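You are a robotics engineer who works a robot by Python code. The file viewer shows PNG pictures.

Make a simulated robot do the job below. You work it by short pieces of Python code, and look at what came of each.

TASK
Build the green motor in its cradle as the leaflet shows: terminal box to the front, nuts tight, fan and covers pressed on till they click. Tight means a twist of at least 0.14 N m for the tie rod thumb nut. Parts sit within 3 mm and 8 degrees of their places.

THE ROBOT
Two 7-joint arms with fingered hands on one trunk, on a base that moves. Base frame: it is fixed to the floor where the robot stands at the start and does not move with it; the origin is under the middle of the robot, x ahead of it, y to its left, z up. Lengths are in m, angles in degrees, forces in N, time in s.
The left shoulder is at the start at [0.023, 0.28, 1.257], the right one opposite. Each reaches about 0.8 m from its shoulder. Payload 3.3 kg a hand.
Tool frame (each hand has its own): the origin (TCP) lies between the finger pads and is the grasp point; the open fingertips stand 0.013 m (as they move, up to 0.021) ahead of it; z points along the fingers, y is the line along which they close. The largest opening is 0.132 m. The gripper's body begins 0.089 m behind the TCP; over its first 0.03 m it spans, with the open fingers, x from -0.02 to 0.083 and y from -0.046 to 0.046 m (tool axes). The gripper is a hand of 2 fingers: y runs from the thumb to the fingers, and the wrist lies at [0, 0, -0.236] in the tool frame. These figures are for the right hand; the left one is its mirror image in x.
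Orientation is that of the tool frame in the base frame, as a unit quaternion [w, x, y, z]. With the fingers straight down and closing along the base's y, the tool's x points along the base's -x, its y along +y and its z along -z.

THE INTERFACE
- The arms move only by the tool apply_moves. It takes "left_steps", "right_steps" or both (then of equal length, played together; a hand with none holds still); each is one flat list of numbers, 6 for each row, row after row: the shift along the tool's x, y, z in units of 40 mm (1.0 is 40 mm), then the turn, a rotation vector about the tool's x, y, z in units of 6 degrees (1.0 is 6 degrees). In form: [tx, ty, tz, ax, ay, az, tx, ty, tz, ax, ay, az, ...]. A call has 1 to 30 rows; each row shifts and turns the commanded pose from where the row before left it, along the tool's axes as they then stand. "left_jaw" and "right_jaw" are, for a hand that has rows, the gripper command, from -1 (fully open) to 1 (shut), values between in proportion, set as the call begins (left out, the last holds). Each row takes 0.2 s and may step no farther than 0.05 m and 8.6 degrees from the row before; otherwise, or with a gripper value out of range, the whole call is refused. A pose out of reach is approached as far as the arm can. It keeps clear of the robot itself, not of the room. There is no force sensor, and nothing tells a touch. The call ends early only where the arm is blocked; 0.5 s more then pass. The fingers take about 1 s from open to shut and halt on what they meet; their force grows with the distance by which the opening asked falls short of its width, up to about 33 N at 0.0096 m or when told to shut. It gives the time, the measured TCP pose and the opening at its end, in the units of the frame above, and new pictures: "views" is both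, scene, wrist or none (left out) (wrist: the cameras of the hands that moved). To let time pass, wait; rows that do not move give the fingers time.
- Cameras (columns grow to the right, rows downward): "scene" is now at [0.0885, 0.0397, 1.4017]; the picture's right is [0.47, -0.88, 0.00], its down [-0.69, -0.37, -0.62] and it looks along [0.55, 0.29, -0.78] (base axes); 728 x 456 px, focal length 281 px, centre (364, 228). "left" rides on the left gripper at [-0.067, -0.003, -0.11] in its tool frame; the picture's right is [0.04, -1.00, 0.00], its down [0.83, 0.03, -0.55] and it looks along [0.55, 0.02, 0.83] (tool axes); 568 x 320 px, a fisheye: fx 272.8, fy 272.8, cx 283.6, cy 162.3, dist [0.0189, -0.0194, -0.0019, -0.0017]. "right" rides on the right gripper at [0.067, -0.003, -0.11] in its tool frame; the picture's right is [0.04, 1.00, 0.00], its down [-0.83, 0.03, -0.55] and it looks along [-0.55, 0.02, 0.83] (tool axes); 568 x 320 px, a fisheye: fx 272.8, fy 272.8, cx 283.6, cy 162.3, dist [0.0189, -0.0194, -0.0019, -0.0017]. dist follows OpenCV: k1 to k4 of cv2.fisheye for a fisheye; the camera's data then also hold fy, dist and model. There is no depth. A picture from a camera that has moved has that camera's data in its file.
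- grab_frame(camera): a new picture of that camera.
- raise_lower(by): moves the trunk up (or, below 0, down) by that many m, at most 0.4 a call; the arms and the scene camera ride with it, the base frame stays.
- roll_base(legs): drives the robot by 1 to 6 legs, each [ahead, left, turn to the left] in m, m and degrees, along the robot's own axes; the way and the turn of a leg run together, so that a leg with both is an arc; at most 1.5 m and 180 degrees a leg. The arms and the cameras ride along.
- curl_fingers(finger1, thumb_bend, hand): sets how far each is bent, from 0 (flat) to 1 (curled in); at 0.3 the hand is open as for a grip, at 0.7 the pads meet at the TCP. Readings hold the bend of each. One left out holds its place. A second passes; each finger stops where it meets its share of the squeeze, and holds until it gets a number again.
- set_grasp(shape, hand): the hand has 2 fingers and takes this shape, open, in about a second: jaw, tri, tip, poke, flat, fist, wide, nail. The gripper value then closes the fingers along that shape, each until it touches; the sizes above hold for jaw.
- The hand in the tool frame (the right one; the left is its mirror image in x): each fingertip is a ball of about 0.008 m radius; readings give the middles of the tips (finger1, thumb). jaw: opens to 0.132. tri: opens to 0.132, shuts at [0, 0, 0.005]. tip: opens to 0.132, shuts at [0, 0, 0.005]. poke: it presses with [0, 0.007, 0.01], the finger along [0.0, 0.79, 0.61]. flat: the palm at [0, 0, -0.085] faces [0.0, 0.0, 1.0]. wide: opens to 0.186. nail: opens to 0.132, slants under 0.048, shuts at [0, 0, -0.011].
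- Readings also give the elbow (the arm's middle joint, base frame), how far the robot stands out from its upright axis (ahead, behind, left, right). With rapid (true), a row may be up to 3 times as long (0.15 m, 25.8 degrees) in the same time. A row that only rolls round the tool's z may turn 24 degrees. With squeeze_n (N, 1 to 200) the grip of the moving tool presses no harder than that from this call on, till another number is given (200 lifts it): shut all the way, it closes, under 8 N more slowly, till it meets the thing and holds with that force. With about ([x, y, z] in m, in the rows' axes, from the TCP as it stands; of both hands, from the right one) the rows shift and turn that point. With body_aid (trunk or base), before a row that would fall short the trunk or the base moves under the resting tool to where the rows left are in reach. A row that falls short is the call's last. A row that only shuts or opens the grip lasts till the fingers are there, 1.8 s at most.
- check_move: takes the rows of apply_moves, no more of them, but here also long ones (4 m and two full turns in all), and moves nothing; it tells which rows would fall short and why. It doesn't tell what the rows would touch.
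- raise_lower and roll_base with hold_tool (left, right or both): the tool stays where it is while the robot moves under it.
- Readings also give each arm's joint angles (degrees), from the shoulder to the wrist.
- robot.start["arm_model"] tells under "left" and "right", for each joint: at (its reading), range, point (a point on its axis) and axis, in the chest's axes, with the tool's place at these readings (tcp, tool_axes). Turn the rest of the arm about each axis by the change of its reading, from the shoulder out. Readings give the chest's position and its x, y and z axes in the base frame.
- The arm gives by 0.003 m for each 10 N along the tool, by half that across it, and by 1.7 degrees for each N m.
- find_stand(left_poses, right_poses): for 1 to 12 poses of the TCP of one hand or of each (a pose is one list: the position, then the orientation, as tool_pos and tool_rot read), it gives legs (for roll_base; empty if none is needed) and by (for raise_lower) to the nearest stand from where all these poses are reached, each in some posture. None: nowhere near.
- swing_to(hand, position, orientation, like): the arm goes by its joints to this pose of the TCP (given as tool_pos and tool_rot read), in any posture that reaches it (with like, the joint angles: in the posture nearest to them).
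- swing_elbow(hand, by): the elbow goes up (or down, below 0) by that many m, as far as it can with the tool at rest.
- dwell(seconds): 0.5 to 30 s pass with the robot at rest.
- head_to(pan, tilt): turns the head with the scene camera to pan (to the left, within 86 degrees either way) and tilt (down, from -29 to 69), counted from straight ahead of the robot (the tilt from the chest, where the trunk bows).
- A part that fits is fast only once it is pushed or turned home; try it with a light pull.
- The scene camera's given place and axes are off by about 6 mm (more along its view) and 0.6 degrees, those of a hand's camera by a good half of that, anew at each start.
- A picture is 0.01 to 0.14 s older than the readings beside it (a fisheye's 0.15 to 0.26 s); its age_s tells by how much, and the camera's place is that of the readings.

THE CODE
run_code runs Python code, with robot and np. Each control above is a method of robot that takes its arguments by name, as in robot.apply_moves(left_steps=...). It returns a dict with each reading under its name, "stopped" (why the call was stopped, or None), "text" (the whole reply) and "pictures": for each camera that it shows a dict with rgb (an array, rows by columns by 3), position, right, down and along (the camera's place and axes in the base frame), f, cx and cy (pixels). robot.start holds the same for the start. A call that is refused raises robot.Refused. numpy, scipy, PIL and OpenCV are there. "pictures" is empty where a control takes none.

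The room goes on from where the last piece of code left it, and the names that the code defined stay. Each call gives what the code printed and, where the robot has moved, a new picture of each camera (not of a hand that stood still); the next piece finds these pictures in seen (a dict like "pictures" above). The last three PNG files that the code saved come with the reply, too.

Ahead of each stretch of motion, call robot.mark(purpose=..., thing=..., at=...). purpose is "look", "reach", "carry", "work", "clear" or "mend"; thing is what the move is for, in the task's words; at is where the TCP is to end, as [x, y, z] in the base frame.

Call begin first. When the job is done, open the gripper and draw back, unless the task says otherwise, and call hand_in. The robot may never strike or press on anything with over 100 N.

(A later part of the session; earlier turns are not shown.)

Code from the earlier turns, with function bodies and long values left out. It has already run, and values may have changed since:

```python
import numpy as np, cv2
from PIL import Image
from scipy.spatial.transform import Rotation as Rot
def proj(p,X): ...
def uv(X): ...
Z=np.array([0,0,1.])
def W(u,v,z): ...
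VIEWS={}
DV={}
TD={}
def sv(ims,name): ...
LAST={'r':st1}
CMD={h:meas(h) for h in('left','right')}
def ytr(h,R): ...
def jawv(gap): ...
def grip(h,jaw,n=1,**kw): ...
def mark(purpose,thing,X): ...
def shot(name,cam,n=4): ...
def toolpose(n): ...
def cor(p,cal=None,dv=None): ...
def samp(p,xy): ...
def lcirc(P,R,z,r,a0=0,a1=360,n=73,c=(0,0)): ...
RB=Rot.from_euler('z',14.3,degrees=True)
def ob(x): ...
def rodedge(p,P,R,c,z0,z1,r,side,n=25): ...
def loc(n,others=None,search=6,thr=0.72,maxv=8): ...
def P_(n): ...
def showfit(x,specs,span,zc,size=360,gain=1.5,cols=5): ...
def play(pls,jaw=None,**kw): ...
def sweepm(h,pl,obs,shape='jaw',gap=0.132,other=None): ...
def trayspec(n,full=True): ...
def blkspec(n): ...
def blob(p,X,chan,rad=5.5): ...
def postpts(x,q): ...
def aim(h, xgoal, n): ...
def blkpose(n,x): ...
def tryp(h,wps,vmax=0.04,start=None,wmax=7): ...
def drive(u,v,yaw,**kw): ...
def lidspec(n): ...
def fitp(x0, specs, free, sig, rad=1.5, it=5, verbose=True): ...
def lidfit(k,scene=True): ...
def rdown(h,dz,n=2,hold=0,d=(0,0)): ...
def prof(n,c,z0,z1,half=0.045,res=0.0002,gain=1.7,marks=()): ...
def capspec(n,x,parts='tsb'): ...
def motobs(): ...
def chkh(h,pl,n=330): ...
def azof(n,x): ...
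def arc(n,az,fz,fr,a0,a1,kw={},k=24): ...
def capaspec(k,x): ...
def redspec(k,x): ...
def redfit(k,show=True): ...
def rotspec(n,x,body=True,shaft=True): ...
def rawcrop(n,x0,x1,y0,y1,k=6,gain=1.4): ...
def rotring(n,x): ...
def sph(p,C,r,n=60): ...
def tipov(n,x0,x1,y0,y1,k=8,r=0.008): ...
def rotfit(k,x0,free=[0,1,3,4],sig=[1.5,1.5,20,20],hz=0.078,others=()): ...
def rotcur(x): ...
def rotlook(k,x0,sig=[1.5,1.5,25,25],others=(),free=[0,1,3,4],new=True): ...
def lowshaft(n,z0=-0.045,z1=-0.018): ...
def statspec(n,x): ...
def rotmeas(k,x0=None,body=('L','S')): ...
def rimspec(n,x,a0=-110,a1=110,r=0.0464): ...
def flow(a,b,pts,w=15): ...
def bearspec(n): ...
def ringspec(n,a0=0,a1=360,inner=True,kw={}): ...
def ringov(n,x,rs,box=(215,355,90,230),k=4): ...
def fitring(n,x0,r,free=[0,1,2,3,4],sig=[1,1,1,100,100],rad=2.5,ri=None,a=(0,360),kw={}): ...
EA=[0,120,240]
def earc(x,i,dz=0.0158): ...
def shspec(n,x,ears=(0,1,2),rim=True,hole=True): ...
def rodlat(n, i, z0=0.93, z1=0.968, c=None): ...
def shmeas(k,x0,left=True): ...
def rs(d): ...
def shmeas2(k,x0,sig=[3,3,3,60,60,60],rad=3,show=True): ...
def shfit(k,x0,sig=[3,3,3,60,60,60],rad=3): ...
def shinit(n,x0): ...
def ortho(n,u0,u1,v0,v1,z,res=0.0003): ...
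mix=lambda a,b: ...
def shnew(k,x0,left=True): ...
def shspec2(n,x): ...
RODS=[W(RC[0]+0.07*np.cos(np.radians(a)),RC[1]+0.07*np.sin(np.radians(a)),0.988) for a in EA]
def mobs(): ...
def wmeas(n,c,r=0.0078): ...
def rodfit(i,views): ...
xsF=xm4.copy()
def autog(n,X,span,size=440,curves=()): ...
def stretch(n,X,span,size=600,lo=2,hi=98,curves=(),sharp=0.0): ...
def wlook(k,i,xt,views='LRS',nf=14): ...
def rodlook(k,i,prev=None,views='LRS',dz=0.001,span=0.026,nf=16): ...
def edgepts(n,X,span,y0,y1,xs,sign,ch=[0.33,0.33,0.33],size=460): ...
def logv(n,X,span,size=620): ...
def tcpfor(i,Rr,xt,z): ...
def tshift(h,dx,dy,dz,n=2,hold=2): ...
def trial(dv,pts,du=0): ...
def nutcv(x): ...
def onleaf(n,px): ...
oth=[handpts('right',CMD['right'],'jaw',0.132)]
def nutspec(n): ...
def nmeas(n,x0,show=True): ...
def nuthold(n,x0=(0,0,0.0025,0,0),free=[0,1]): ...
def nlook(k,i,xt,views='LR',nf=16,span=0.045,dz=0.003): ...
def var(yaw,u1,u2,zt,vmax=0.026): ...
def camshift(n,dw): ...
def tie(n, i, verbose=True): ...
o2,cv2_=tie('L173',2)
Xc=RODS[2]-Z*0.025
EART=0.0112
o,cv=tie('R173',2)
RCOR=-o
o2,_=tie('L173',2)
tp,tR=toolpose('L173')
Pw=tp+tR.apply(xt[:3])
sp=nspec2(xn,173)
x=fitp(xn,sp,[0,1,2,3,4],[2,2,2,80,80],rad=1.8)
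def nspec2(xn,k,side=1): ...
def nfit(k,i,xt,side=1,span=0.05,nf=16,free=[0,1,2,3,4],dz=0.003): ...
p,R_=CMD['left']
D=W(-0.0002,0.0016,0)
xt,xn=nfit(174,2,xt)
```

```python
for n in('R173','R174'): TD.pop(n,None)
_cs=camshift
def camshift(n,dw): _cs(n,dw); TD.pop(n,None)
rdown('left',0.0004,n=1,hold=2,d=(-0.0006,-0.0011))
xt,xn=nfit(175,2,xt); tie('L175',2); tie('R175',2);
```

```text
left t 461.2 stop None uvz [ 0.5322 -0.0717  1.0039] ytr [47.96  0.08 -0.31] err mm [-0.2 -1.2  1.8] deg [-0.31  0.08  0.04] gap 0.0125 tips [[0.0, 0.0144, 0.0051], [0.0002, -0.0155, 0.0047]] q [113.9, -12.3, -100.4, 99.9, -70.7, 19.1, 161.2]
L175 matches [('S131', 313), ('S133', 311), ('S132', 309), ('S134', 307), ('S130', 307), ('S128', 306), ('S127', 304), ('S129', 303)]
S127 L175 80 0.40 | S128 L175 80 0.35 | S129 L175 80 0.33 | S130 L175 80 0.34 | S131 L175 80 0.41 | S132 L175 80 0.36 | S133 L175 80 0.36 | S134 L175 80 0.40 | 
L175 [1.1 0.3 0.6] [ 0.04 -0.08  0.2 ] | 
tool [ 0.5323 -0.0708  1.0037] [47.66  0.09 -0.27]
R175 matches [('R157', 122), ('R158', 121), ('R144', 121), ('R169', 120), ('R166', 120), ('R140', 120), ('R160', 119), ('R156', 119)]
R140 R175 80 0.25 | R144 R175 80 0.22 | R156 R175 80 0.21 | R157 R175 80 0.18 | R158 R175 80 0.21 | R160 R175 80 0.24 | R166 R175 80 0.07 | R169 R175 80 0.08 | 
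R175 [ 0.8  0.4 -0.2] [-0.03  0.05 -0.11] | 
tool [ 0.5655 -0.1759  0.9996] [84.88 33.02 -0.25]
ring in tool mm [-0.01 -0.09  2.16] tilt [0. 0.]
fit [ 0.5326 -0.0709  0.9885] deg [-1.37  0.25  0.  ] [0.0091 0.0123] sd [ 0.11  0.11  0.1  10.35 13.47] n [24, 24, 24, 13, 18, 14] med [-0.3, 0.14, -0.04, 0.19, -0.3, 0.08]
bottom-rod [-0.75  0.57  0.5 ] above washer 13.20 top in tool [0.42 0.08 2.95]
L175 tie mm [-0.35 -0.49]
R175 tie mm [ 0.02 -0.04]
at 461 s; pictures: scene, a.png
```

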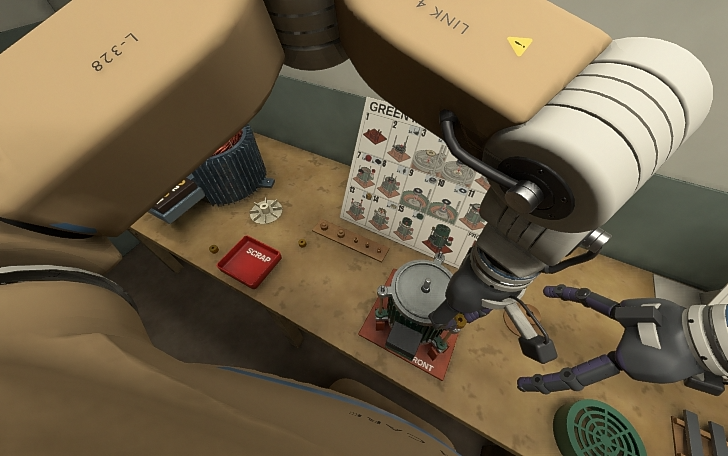

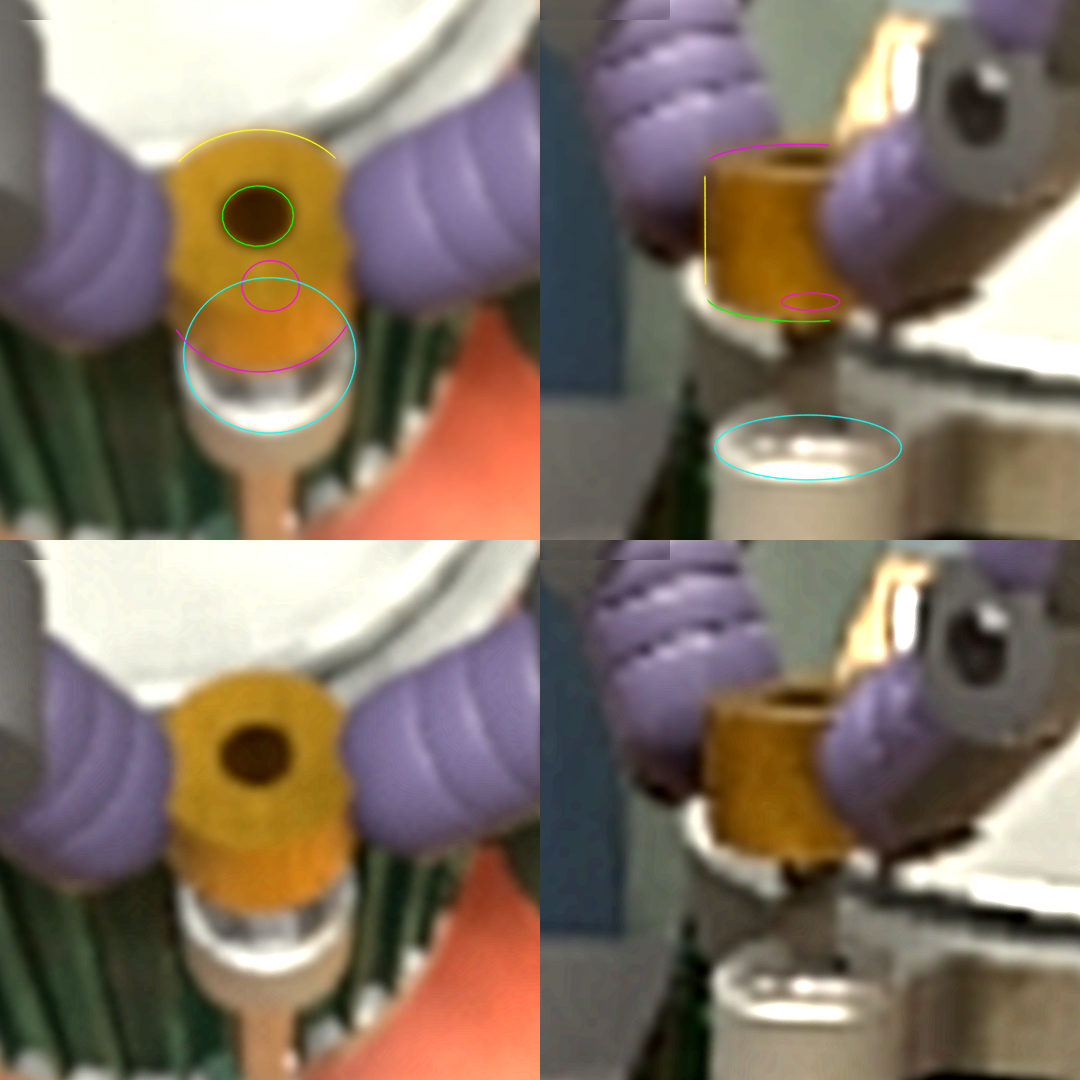

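```python
p,R_=CMD['left']; D=W(0.0006,0.0,0)
play({'left':[(p+D-Z*0.0002,R_),(p+D-Z*0.001,R_),(p+D-Z*0.002,R_),(p+D-Z*0.003,R_),(p+D-Z*0.003,R_),(p+D-Z*0.003,R_)]})
xt,xn=nfit(176,2,xt); tie('L176',2);
```

```text
left t 462.9 stop None uvz [ 0.5323 -0.0718  1.0002] ytr [47.96  0.08 -0.31] err mm [-0.7 -1.4  1.1] deg [-0.31  0.08  0.04] gap 0.0083 tips [[0.0006, 0.0106, 0.0037], [0.0002, -0.0078, 0.0031]] q [113.5, -12.3, -100.7, 99.9, -70.5, 18.6, 161.1]
L176 matches [('S131', 305), ('S130', 304), ('S129', 302), ('S132', 301), ('S134', 300), ('S133', 300), ('S128', 298), ('S127', 298)]
S127 L176 80 0.43 | S128 L176 80 0.40 | S129 L176 80 0.30 | S130 L176 80 0.32 | S131 L176 80 0.39 | S132 L176 80 0.33 | S133 L176 80 0.42 | S134 L176 80 0.36 | 
L176 [0.8 0.8 0.1] [-0.03 -0.11  0.2 ] | 
tool [ 0.5326 -0.0713  1.001 ] [47.67  0.12 -0.35]
R176 matches [('R144', 123), ('R157', 122), ('R140', 121), ('R169', 120), ('R166', 120), ('R160', 120), ('R158', 119), ('R153', 119)]
R140 R176 80 0.28 | R144 R176 80 0.25 | R153 R176 80 0.25 | R157 R176 80 0.22 | R158 R176 80 0.25 | R160 R176 80 0.24 | R166 R176 80 0.09 | R169 R176 80 0.09 | 
R176 [ 0.8  0.5 -0.2] [-0.02  0.04 -0.1 ] | 
tool [ 0.5654 -0.1759  0.9997] [84.86 33.01 -0.25]
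ring in tool mm [ 0.95 -1.12  2.95] tilt [0. 0.]
fit [ 0.533  -0.0689  0.9829] deg [-1.22  1.51  0.  ] [0.0091 0.0123] sd [ 0.1   0.52  0.22 47.28 18.93] n [0, 9, 4, 12, 5, 0] med [None, 0.56, 0.1, 0.02, 0.12, None]
bottom-rod [-0.27  2.49 -5.14] above washer 7.56 top in tool [ 2.44 -1.28  5.89]
L176 tie mm [-0.73 -0.58]
at 463 s; pictures: scene, left, a.png
```

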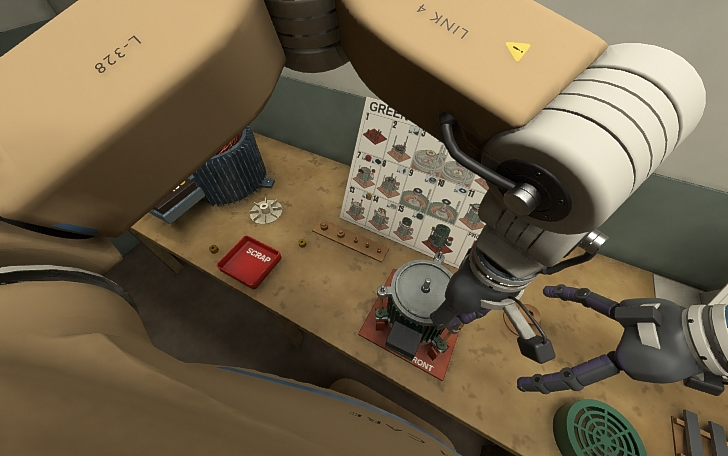

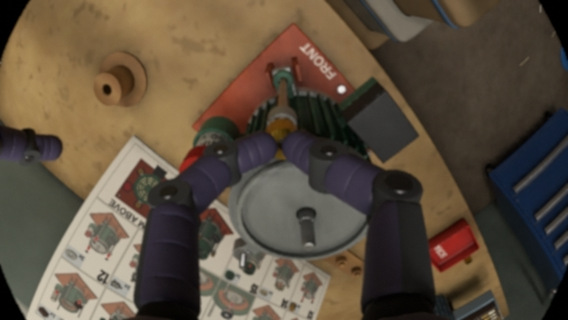

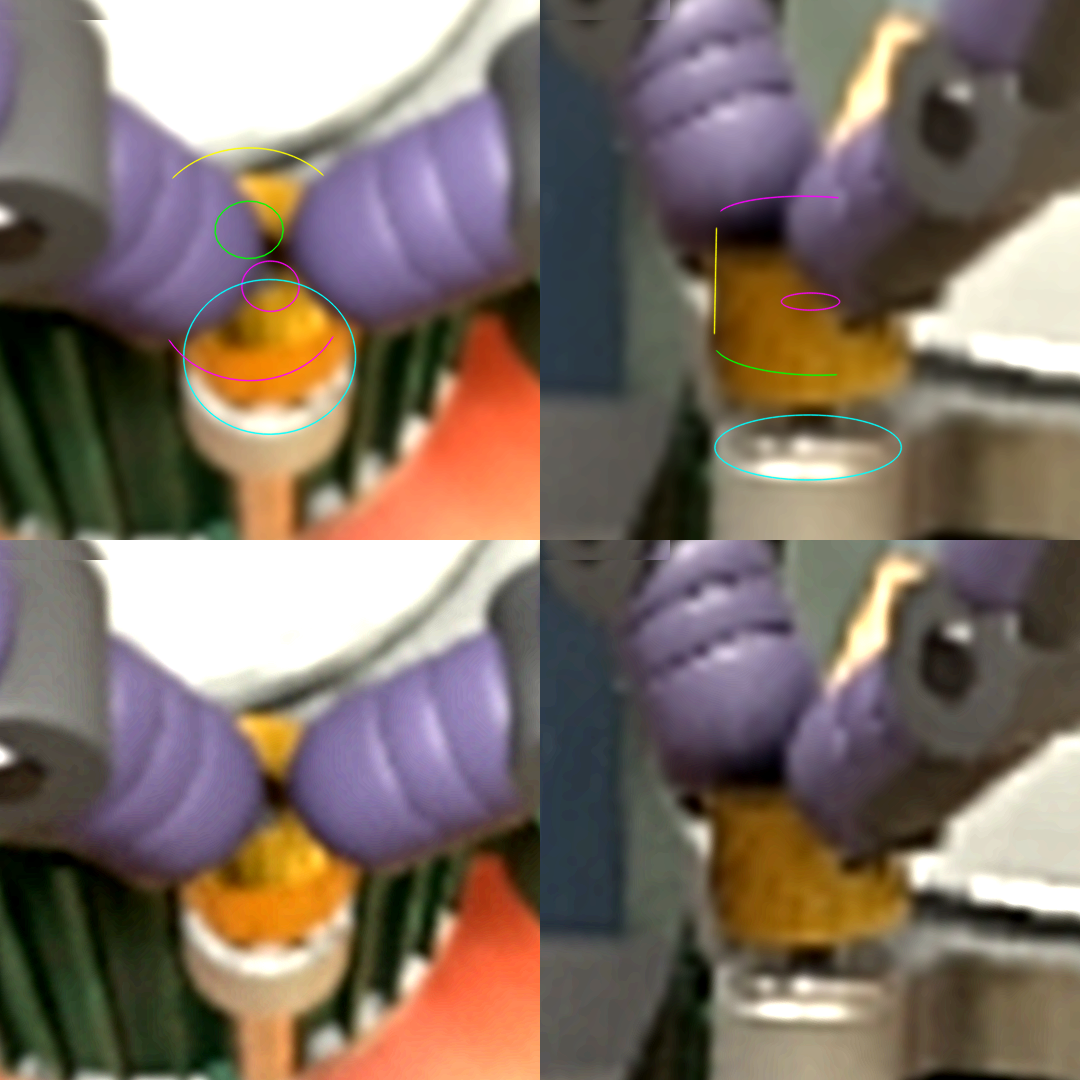

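```python
mark('reach','first thumb nut on its rod',RODS[2]+Z*0.005)
grip('left',jawv(0.027),4,squeeze_n=10)
def nrod(k,i,x0,side=1,span=0.05,nf=16,free=[0,1,2,3,4],dz=0.0,both=False,show=True):
    L='L%d'%k; Rn_='R%d'%k; shot(L,'left',nf); loc(L); shot(Rn_,'right',nf); loc(Rn_); camshift(Rn_,RCOR); tp,tR=toolpose(L)
    sp=nspec2(x0,k,side); x=fitp(x0,sp,free,[{0:1.5,1:1.5,2:3,3:60,4:60}[f] for f in free],rad=2.2); top=tR.inv().apply(ob(x)[0]+ob(x)[1].apply([0,0,x[7]])-tp)
    print('bottom-rod',np.round((x[:3]-uv(RODS[i]))*1e3,2),'above washer %.2f'%((x[2]-0.9753)*1e3),'top in tool',np.round(top*1e3,2))
    Xc=RODS[i]+Z*dz; ref=[lcirc(RODS[i],RB,0,0.0027),lcirc(*earc(xsF,i),0,0.0088)]
    if show: sv([np.vstack([np.hstack([stretch(m,Xc,span,540,1,99.5,curves=ref+[s[1](x) for s in sp if s[0]==m]) for m in(L,Rn_)]),np.hstack([stretch(m,Xc,span,540,1,99.5,sharp=0.8) for m in(L,Rn_)])])],'a.png')
    return top,x
top,xn=nrod(177,2,np.r_[uv(RODS[2])[:2],0.9812,0,0,0,0.0091,0.0123])
```

```text
left t 464.4 stop None uvz [ 0.5324 -0.071   0.9994] ytr [47.96  0.08 -0.31] err mm [-0.6 -0.6  0.3] deg [-0.31  0.08  0.04] gap 0.0283 tips [[0.0002, 0.0215, 0.0051], [-0.0005, -0.0226, 0.0052]] q [113.4, -12.4, -100.8, 99.9, -70.5, 18.5, 161.1]
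L177 matches [('S131', 306), ('S130', 302), ('S132', 300), ('S134', 299), ('S129', 299), ('S133', 298), ('S128', 295), ('S127', 294)]
S127 L177 80 0.37 | S128 L177 80 0.34 | S129 L177 80 0.36 | S130 L177 80 0.36 | S131 L177 80 0.40 | S132 L177 80 0.33 | S133 L177 80 0.31 | S134 L177 80 0.47 | 
L177 [ 1.1  0.9 -0.5] [-0.08 -0.12  0.21] | 
tool [ 0.5324 -0.0709  0.9999] [47.66  0.17 -0.32]
R177 matches [('R157', 121), ('R167', 120), ('R160', 120), ('R158', 120), ('R144', 120), ('R140', 120), ('R169', 119), ('R148', 119)]
R140 R177 80 0.26 | R144 R177 80 0.22 | R148 R177 80 0.27 | R157 R177 80 0.21 | R158 R177 80 0.22 | R160 R177 80 0.25 | R167 R177 80 0.08 | R169 R177 80 0.10 | 
R177 [ 0.8  0.4 -0.2] [-0.04  0.04 -0.12] | 
tool [ 0.5655 -0.1759  0.9996] [84.88 33.03 -0.24]
fit [ 0.533  -0.0709  0.9802] deg [ 1.72 -0.78  0.  ] [0.0091 0.0123] sd [ 0.13  0.13  0.13 11.53 15.15] n [22, 24, 24, 6, 20, 20] med [-0.42, -0.06, 0.01, 1.1, -0.12, 0.18]
bottom-rod [-0.26  0.51 -7.81] above washer 4.89 top in tool [0.01 0.58 7.39]
at 464 s; pictures: scene, left, a.png
```

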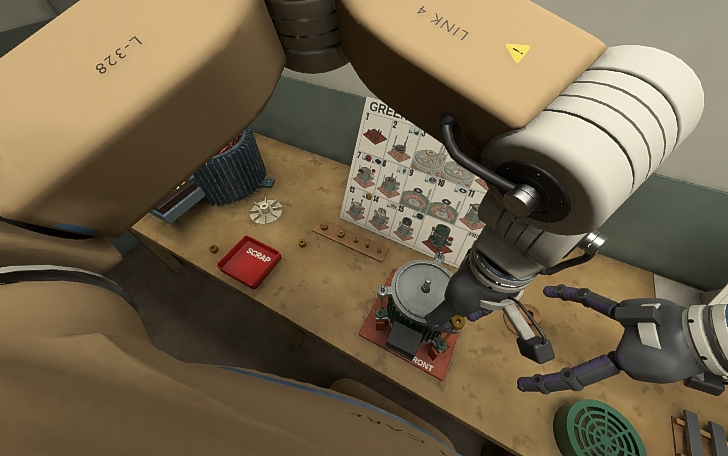

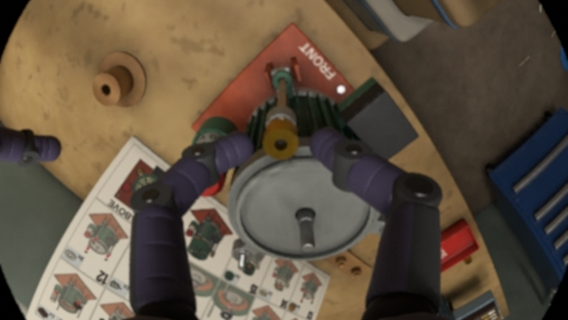

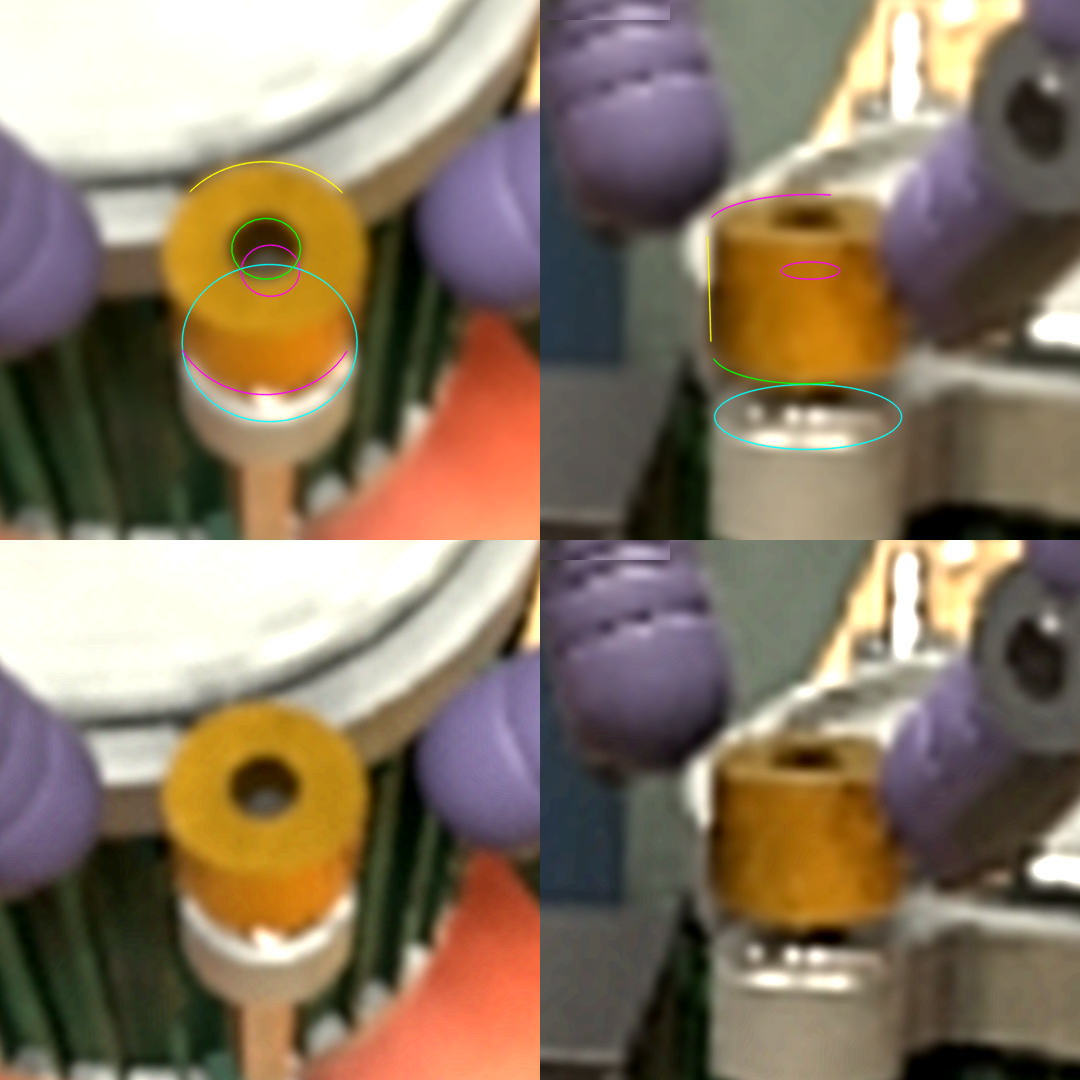

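```python
tshift('left',0.0,0.0003,0.0073,n=3,hold=1)
grip('left',1.0,3,squeeze_n=8)
def turn(h,deg,dz=0.0,rate=12.0,hold=2,about=None,**kw):
    # clockwise seen from above by deg about the vertical through the TCP (or about), sinking dz
    p,R_=CMD[h]; n=max(2,int(np.ceil(abs(deg)/rate))+1); w=np.ones(n); w[0]=0.5; w[-1]=0.5; s=np.cumsum(w)/w.sum(); c0=p if about is None else about
    pl=[]
    for t in s:
        Q=Rot.from_euler('z',-deg*t,degrees=True); pl.append((c0+Q.apply(p-c0)-Z*dz*t,Q*R_))
    return pl+[pl[-1]]*hold
pl=turn('left',132,0.0006,rate=8.4)
g=LAST['r']['left_finger_gap']
ok=chkh('left',pl); m=sweepm('left',turn('left',330,0.002,rate=8.4),mobs(),'jaw',0.013,other=oth)
```

```text
left t 465.3 stop None uvz [ 0.5336 -0.0707  0.9924] ytr [47.96  0.08 -0.31] err mm [ 0.3 -0.1  0.6] deg [-0.31  0.08  0.04] gap 0.0283 tips [[0.0002, 0.0215, 0.0051], [-0.0005, -0.0226, 0.0052]] q [112.5, -12.6, -101.5, 99.6, -70.2, 17.6, 161.0]
left t 466.9 stop None uvz [ 0.5326 -0.0726  0.9921] ytr [47.96  0.08 -0.31] err mm [-0.7 -2.   0.3] deg [-0.31  0.08  0.04] gap 0.0142 tips [[0.0, 0.0149, 0.004], [0.0, -0.0139, 0.0042]] q [113.6, -12.8, -102.5, 100.1, -68.6, 18.3, 161.6]
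19 every row is in reach
left clearance mm [('ring', (-0.4, 'distal', 31)), ('rod240', (2.2, 'distal', 3)), ('shield', (2.4, 'distal', 33)), ('stator', (16.0, 'distal', 35)), ('other hand', (47.7, '', 38))]
at 467 s; pictures: scene, left
```

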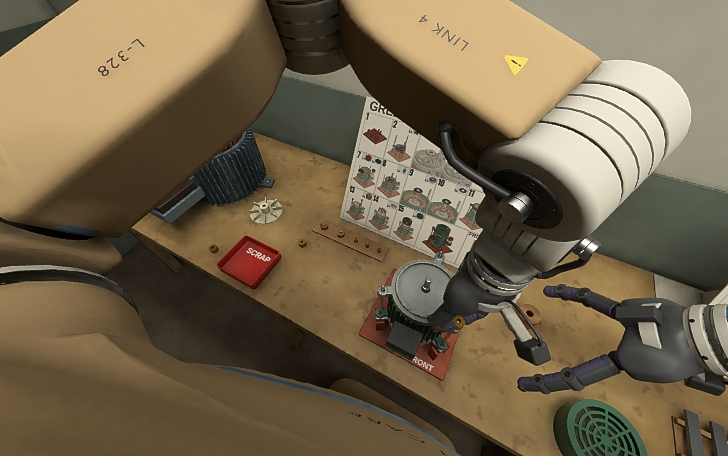

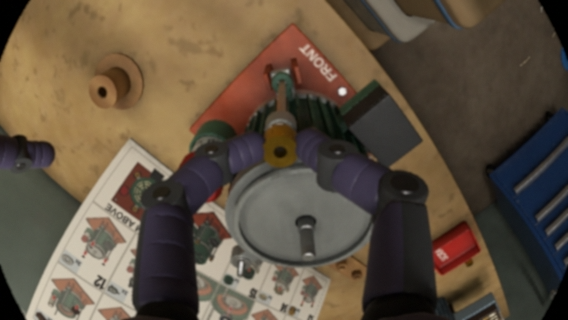

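```python
top,xn=nrod(178,2,xn,show=False)
mark('work','first thumb nut',CMD['left'][0]-Z*0.002)
play({'left':pl})
def nspec2(xn,k,side=1):
    L='L%d'%k; Rn_='R%d'%k; a=azof(L,xn); b=azof(Rn_,xn); ch={'ch':(1,0,-1)}
    o=[(L,lambda x:lcirc(*ob(x),x[7],x[6],a+130,a+230,24),ch),(L,lambda x:lcirc(*ob(x),x[7],0.0031,0,360,24),{}),(L,lambda x:lcirc(*ob(x),0,x[6],a-60,a+60,24),ch)]
    if side in(1,-1): 
        s=side; o+=[(Rn_,lambda x:rodedge(P_(Rn_),*ob(x),(0,0),0.001,0.0113,x[6],s,16),ch),(Rn_,lambda x:lcirc(*ob(x),0,x[6],b-s*75,b+s*15,20),ch),(Rn_,lambda x:lcirc(*ob(x),x[7],x[6],b+180-s*15,b+180+s*75,20),ch)]
    if side==2: o+=[(Rn_,lambda x:lcirc(*ob(x),0,x[6],b-55,b+55,24),ch),(Rn_,lambda x:lcirc(*ob(x),x[7],x[6],b+180-40,b+180+40,20),ch)]
    return o
top,xn=nrod(179,2,xn-np.r_[0,0,0.0007,0,0,0,0,0],side=2)
```

```text
L178 matches [('S129', 298), ('S134', 296), ('S132', 296), ('S131', 295), ('S128', 295), ('S133', 293), ('S127', 293), ('S130', 292)]
S127 L178 80 0.33 | S128 L178 80 0.33 | S129 L178 80 0.32 | S130 L178 80 0.36 | S131 L178 80 0.33 | S132 L178 80 0.28 | S133 L178 80 0.33 | S134 L178 80 0.38 | 
L178 [ 1.7  0.8 -0.3] [-0.   -0.08  0.15] | 
tool [ 0.5323 -0.0708  0.9928] [47.67  0.15 -0.27]
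R178 matches [('R158', 121), ('R157', 121), ('R144', 121), ('R166', 120), ('R156', 120), ('R153', 120), ('R141', 120), ('R140', 120)]
R140 R178 80 0.24 | R141 R178 80 0.26 | R144 R178 80 0.23 | R153 R178 80 0.23 | R156 R178 80 0.23 | R157 R178 80 0.20 | R158 R178 80 0.22 | R166 R178 80 0.07 | 
R178 [ 0.8  0.4 -0.2] [-0.04  0.05 -0.11] | 
tool [ 0.5654 -0.1759  0.9997] [84.88 33.03 -0.24]
fit [ 0.5332 -0.0709  0.9798] deg [0.39 0.53 0.  ] [0.0091 0.0123] sd [ 0.11  0.11  0.11 11.59 14.28] n [24, 24, 24, 16, 20, 20] med [-0.17, 0.03, 0.1, 0.2, -0.09, 0.15]
bottom-rod [-0.12  0.56 -8.19] above washer 4.51 top in tool [0.52 0.82 0.68]
left t 470.8 stop None uvz [ 0.5333 -0.071   0.9913] ytr [-84.51  -0.09  -0.07] err mm [ 0.1 -0.4  0.1] deg [-0.07 -0.09  0.51] gap 0.0145 tips [[0.0, 0.0145, 0.0039], [-0.0002, -0.0139, 0.0053]] q [119.7, -14.3, -109.1, 100.8, -58.7, 22.7, 32.1]
L179 matches [('R129', 32), ('L166', 29), ('R70', 22), ('L78', 22), ('R71', 20), ('L159', 20), ('R72', 19), ('L122', 19)]
R70 L179 22 0.50 | R71 L179 20 0.49 | R72 L179 19 0.47 | L78 L179 22 0.88 | L122 L179 19 0.39 | R129 L179 32 0.39 | L159 L179 20 0.52 | L166 L179 29 0.35 | 
L179 [ 0.8 -0.5 -0.6] [-0.43  0.26 -0.07] | 
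tool [ 0.5342 -0.0716  0.9921] [-84.32   0.33   0.09]
R179 matches [('R157', 122), ('R144', 122), ('R140', 122), ('R143', 121), ('R142', 121), ('R159', 120), ('R158', 120), ('R156', 120)]
R140 R179 80 0.25 | R142 R179 80 0.23 | R143 R179 80 0.23 | R144 R179 80 0.24 | R156 R179 80 0.25 | R157 R179 80 0.21 | R158 R179 80 0.23 | R159 R179 80 0.23 | 
R179 [ 0.9  0.3 -0.5] [-0.04  0.06 -0.11] | 
tool [ 0.5654 -0.176   0.9996] [84.89 33.02 -0.25]
fit [ 0.534  -0.0712  0.9798] deg [-1.25 -0.59  0.  ] [0.0091 0.0123] sd [ 0.21  0.13  0.1  12.91 19.68] n [24, 24, 10, 24, 20] med [-0.01, -0.11, -0.26, 0.16, 0.84]
bottom-rod [ 0.72  0.24 -8.24] above washer 4.46 top in tool [-0.75  0.28  0.05]
at 471 s; pictures: scene, left, a.png
```

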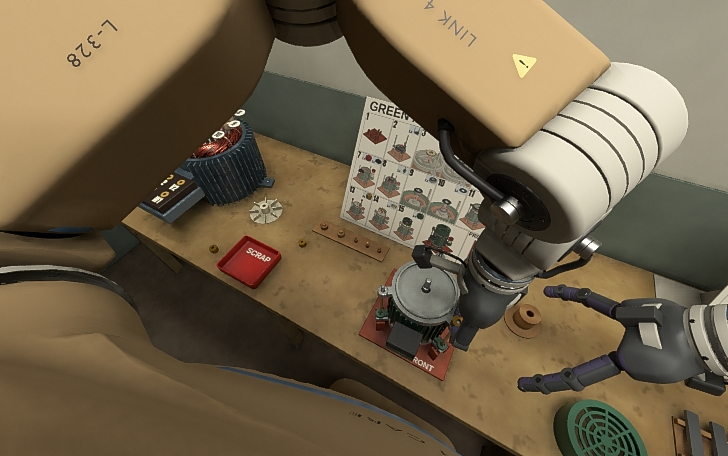

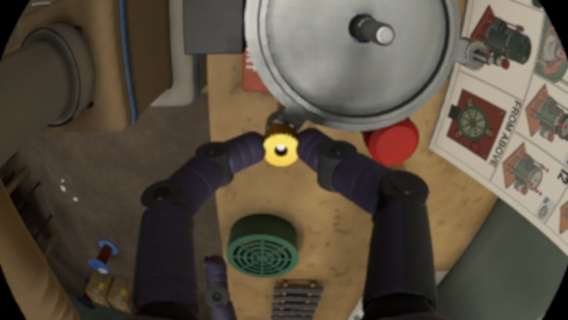

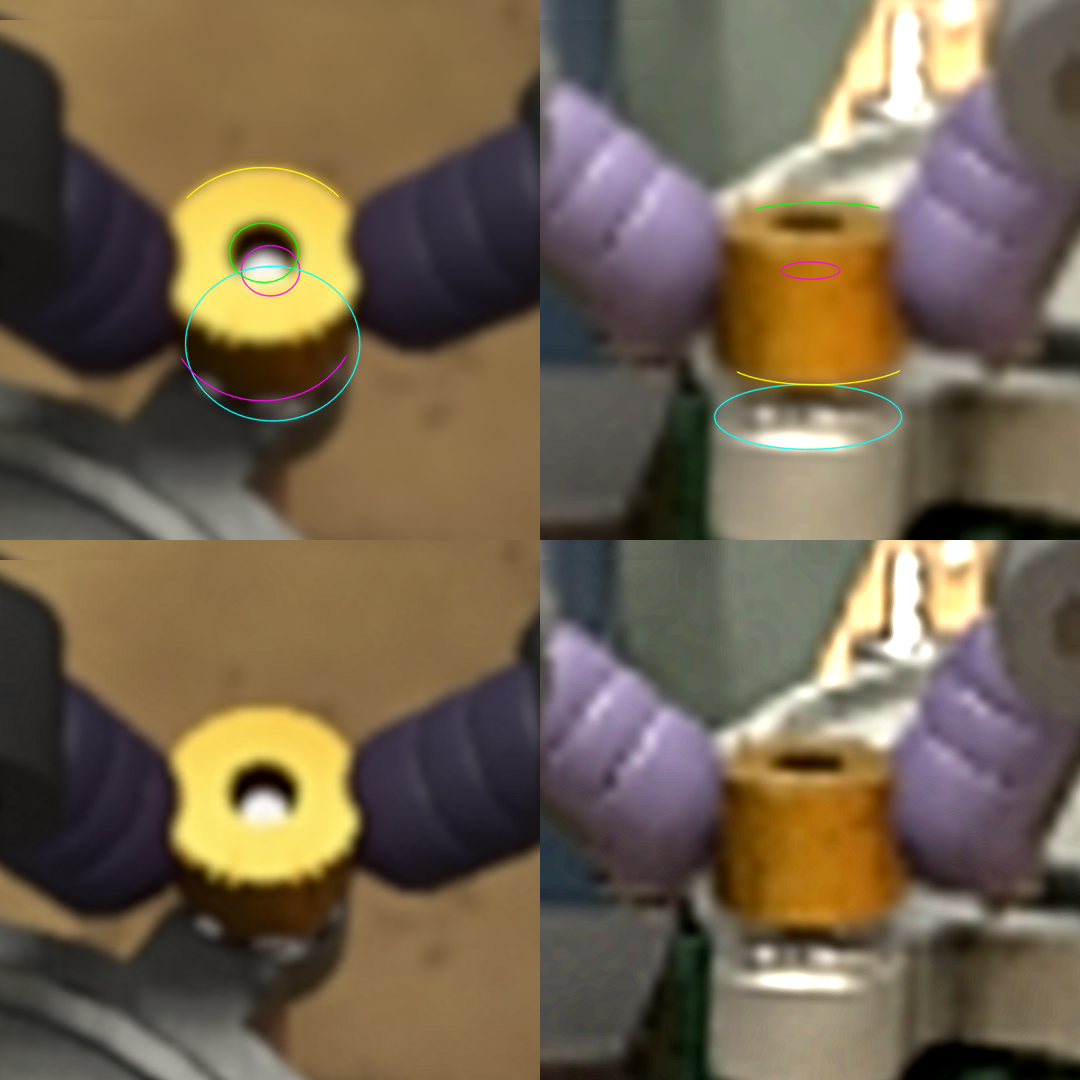

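```python
def vprof(n,i,x0=-0.005,x1=0.001,z0=-0.022,z1=0.010):
    p=cor(n); a=RODS[i]-p['position']; a/=np.linalg.norm(a); e1=np.cross(a,Z); e1/=np.linalg.norm(e1)
    zs=np.arange(z0,z1,0.00005); xs=np.linspace(x0,x1,13); Pp=RODS[i]+zs[:,None,None]*Z+xs[None,:,None]*e1
    I=samp(p,proj(p,Pp.reshape(-1,3)).reshape(len(zs),len(xs),2)).mean(1); return zs,I
import matplotlib; matplotlib.use('Agg')
```

```text
Traceback (most recent call last):
  File "code318", line 5, in <module>
    import matplotlib; matplotlib.use('Agg')
    ^^^^^^^^^^^^^^^^^
ModuleNotFoundError: No module named 'matplotlib'
at 471 s; pictures: none, as the robot has not moved
```

```python
def vprof(n,i,x0=-0.005,x1=0.001,z0=-0.022,z1=0.010):
    p=cor(n); a=RODS[i]-p['position']; a/=np.linalg.norm(a); e1=np.cross(a,Z); e1/=np.linalg.norm(e1)
    zs=np.arange(z0,z1,0.00005); xs=np.linspace(x0,x1,13); Pp=RODS[i]+zs[:,None,None]*Z+xs[None,:,None]*e1
    I=samp(p,proj(p,Pp.reshape(-1,3)).reshape(len(zs),len(xs),2)).mean(1); return zs,I
def plotprof(names,i,fn='b.png',**kw):
    im=np.full((700,1300,3),255,np.uint8); cols=[(255,0,0),(0,160,0),(0,0,255),(200,0,200),(0,170,170),(0,0,0)]
    for k,n in enumerate(names):
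        zs,I=vprof(n,i,**kw); y=(I[:,0]-I[:,2])/(I.sum(1)+10); y2=I.mean(1)
        for yy,o,s in((y,340,600),(y2,690,1.5)):
            pts=np.stack([(zs-zs[0])/(zs[-1]-zs[0])*1280+10,o-yy*s],1); cv2.polylines(im,[np.round(pts*16).astype(np.int32)],False,cols[k%6],1,cv2.LINE_AA,4)
        cv2.putText(im,n,(20,20+18*k),0,0.5,cols[k%6],1)
    for z in np.arange(np.ceil(zs[0]*1e3),zs[-1]*1e3,2):
        xx=int((z*1e-3-zs[0])/(zs[-1]-zs[0])*1280+10); cv2.line(im,(xx,0),(xx,700),(225,225,225),1); cv2.putText(im,'%d'%z,(xx,360),0,0.4,(0,0,0),1)
    Image.fromarray(im).save(fn)
plotprof(['R176','R177','R178','R179'],2)
sv([stretch(n,RODS[2]-Z*0.004,0.036,440,1,99.5,sharp=0.8) for n in('R176','R177','R178','R179')],'a.png')
```

```text
at 471 s; pictures: b.png, a.png
```

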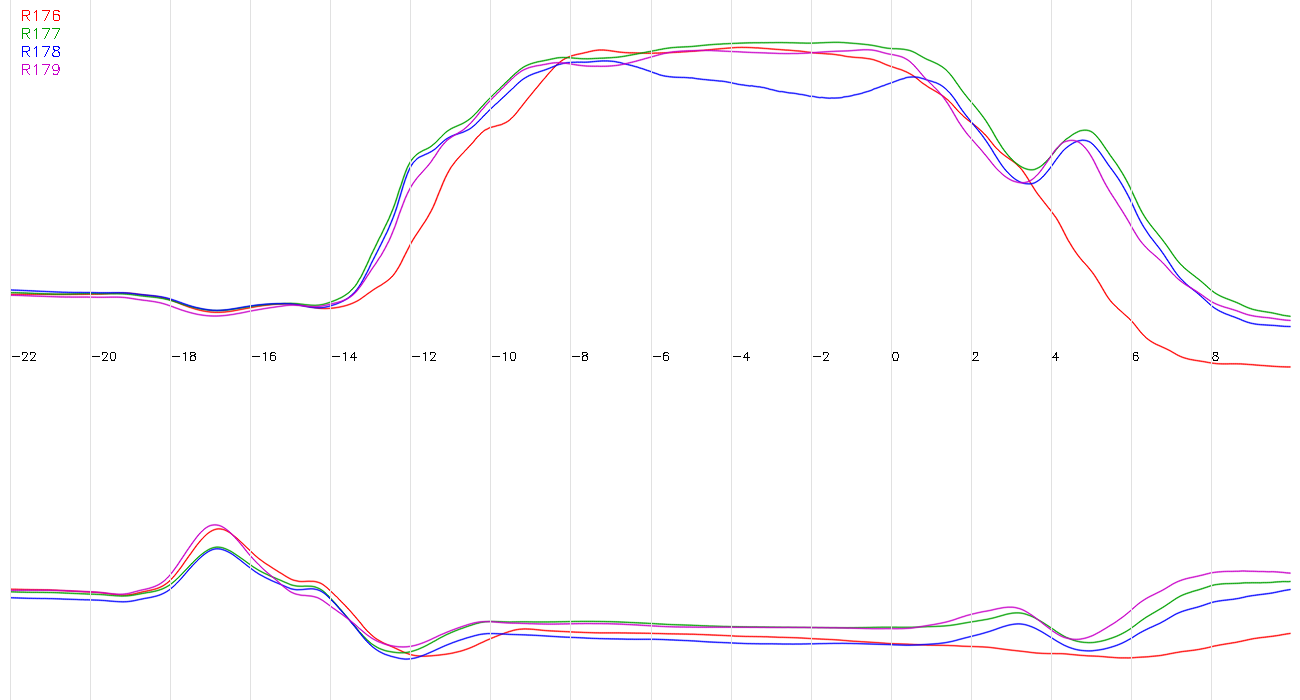

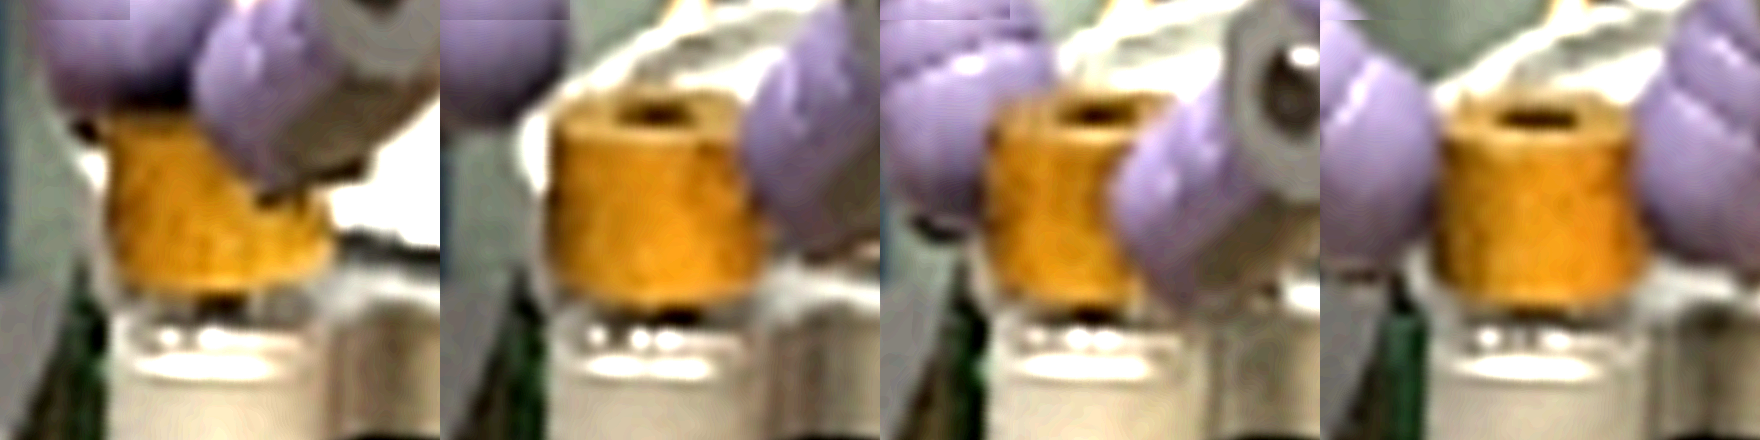

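```python
def roll(h,deg,dz=0.0,rate=15.0,hold=2,start=None):
    # clockwise seen from above (tool z points down): the first and last rows carry the feed, the others only roll
    p,R_=start or CMD[h]; sg=np.sign(deg); a=abs(deg); e=min(7.0,a/2); n=int(np.ceil((a-2*e)/rate)); st=[e]+([(a-2*e)/n]*n if n else [])+[e]
    pl=[]; t=0
    for k,s in enumerate(st):
        t+=s*sg; pl.append((p-Z*dz*(0.6 if k<len(st)-1 else 1.0),R_*Rot.from_euler('z',t,degrees=True)))
    return pl+[pl[-1]]*hold
pl=roll('left',195,0.0009,rate=14)
print(ytr('left',pl[3][1]),ytr('left',pl[-1][1]))
if chkh('left',pl):
    play({'left':pl})
    top,xn=nrod(180,2,xn-np.r_[0,0,0.0005,0,0,0,0,0],side=2)
    plotprof(['R177','R178','R179','R180'],2)
```

```text
[-132.77    0.      0.  ] [81.  0.  0.]
17 every row is in reach
left t 474.3 stop None uvz [ 0.5316 -0.0705  0.9918] ytr [80.64  0.25  0.07] err mm [-1.7  0.2  1.5] deg [0.07 0.25 0.36] gap 0.0149 tips [[0.0003, 0.0148, 0.0043], [0.0001, -0.0142, 0.0037]] q [119.4, -14.3, -108.9, 100.9, -59.0, 22.3, -162.8]
L180 matches [('S77', 92), ('S161', 91), ('S61', 88), ('S50', 88), ('R96', 88), ('S143', 84), ('S144', 81), ('S139', 81)]
S50 L180 80 1.06 | S61 L180 80 0.57 | S77 L180 80 0.61 | R96 L180 80 0.49 | S139 L180 80 0.63 | S143 L180 80 0.58 | S144 L180 80 0.59 | S161 L180 80 0.46 | 
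L180 [ 0.6  0.6 -0.6] [-0.02  0.05 -0.05] | 
tool [ 0.5318 -0.0712  0.992 ] [80.67  0.22  0.11]
R180 matches [('R157', 123), ('R160', 122), ('R159', 122), ('R158', 122), ('R144', 122), ('R143', 122), ('R142', 122), ('R154', 121)]
R142 R180 80 0.21 | R143 R180 80 0.20 | R144 R180 80 0.21 | R154 R180 80 0.20 | R157 R180 80 0.21 | R158 R180 80 0.21 | R159 R180 80 0.21 | R160 R180 80 0.23 | 
R180 [ 0.8  0.3 -0.3] [-0.02  0.02 -0.08] | 
tool [ 0.5653 -0.1759  0.9997] [84.9  33.02 -0.24]
fit [ 0.5328 -0.0715  0.9797] deg [ 2.22 -1.08  0.  ] [0.0091 0.0123] sd [ 0.13  0.11  0.11  9.89 13.45] n [24, 24, 24, 24, 20] med [-0.13, -0.01, -0.11, -0.17, -0.15]
bottom-rod [-0.54 -0.07 -8.3 ] above washer 4.40 top in tool [-0.68  0.9  -0.  ]
at 474 s; pictures: scene, left, a.png, b.png
```

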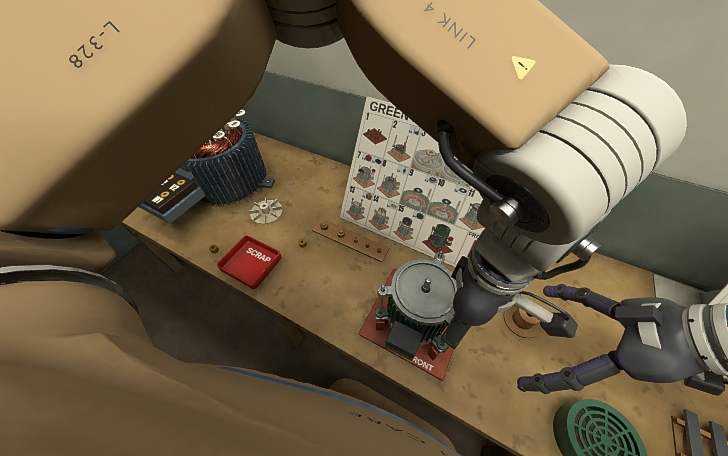

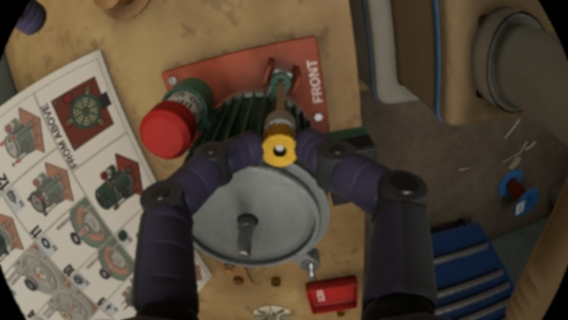

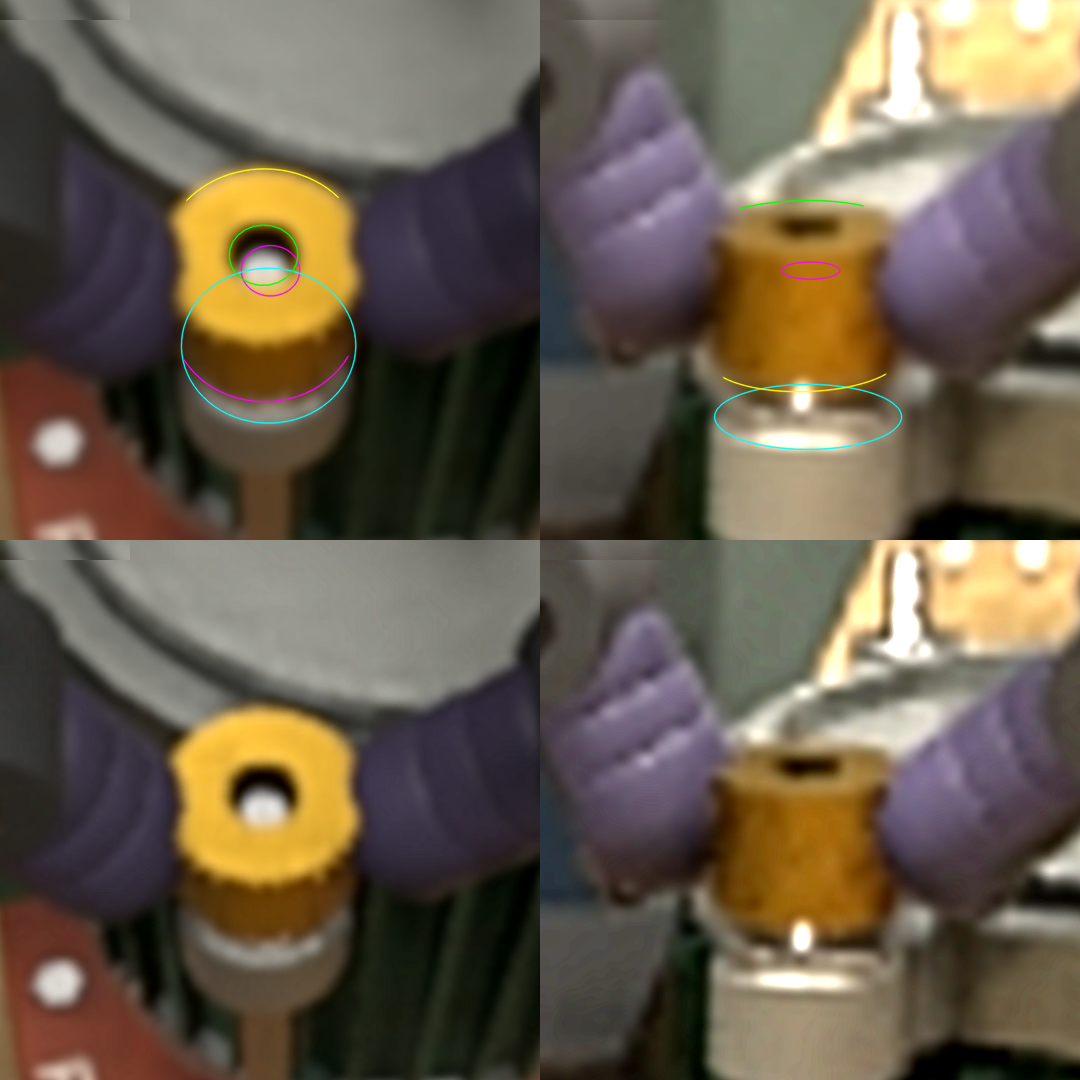

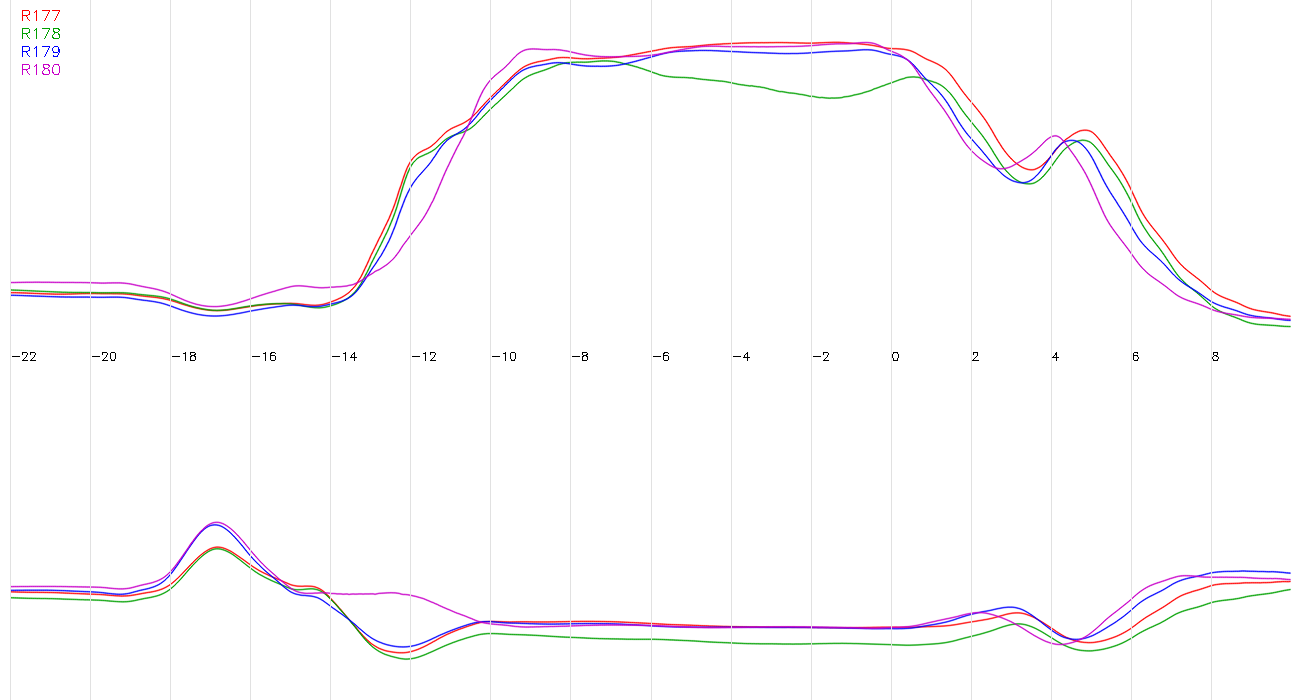

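```python
grip('left',jawv(0.026),2)
p,R_=CMD['left']; ZG=p[2]
pl=roll('left',-330,-0.0012,rate=22.5,hold=0); pl+=[(np.r_[pl[-1][0][:2],ZG-0.0003],pl[-1][1])]*3
if chkh('left',pl):
    play({'left':pl})
    top,xn=nrod(181,2,xn,side=1)
    plotprof(['R177','R179','R180','R181'],2)
```

```text
left t 475.5 stop None uvz [ 0.5314 -0.0704  0.9919] ytr [80.81  0.16 -0.01] err mm [-1.9  0.2  1.6] deg [-0.01  0.16  0.19] gap 0.0268 tips [[0.0003, 0.0196, 0.0049], [0.0002, -0.021, 0.0036]] q [119.5, -14.3, -108.8, 101.1, -59.1, 22.3, -162.5]
20 every row is in reach
left t 479.6 stop None uvz [ 0.5315 -0.071   0.9915] ytr [51.05  0.16  0.03] err mm [-1.7 -0.4  1.5] deg [ 0.03  0.16 -0.05] gap 0.0256 tips [[-0.0003, 0.0209, 0.0064], [0.0002, -0.021, 0.0036]] q [111.5, -12.8, -100.9, 99.0, -71.4, 17.4, 163.6]
L181 matches [('S134', 258), ('S132', 257), ('S131', 257), ('S133', 255), ('S130', 255), ('S129', 254), ('S128', 254), ('S127', 253)]
S127 L181 80 0.35 | S128 L181 80 0.33 | S129 L181 80 0.31 | S130 L181 80 0.36 | S131 L181 80 0.34 | S132 L181 80 0.32 | S133 L181 80 0.33 | S134 L181 80 0.30 | 
L181 [ 0.3  1.3 -0.2] [-0.02  0.03  0.05] | 
tool [ 0.5324 -0.0711  0.9919] [51.    0.12  0.1 ]
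R181 matches [('R144', 123), ('R157', 122), ('R167', 121), ('R166', 120), ('R158', 120), ('R153', 120), ('R140', 120), ('R160', 119)]
R140 R181 80 0.26 | R144 R181 80 0.20 | R153 R181 80 0.23 | R157 R181 80 0.22 | R158 R181 80 0.22 | R160 R181 80 0.27 | R166 R181 80 0.10 | R167 R181 80 0.07 | 
R181 [ 0.7  0.4 -0.1] [-0.02  0.06 -0.08] | 
tool [ 0.5655 -0.1759  0.9996] [84.86 33.01 -0.29]
fit [ 0.533  -0.0709  0.9794] deg [ 0.86 -0.18  0.  ] [0.0091 0.0123] sd [ 0.14  0.15  0.11 11.97 15.29] n [24, 24, 24, 15, 20, 20] med [-0.37, 0.01, 0.09, 0.58, 0.02, 0.1]
bottom-rod [-0.33  0.48 -8.58] above washer 4.12 top in tool [0.32 0.46 0.24]
at 480 s; pictures: scene, left, a.png, b.png
```

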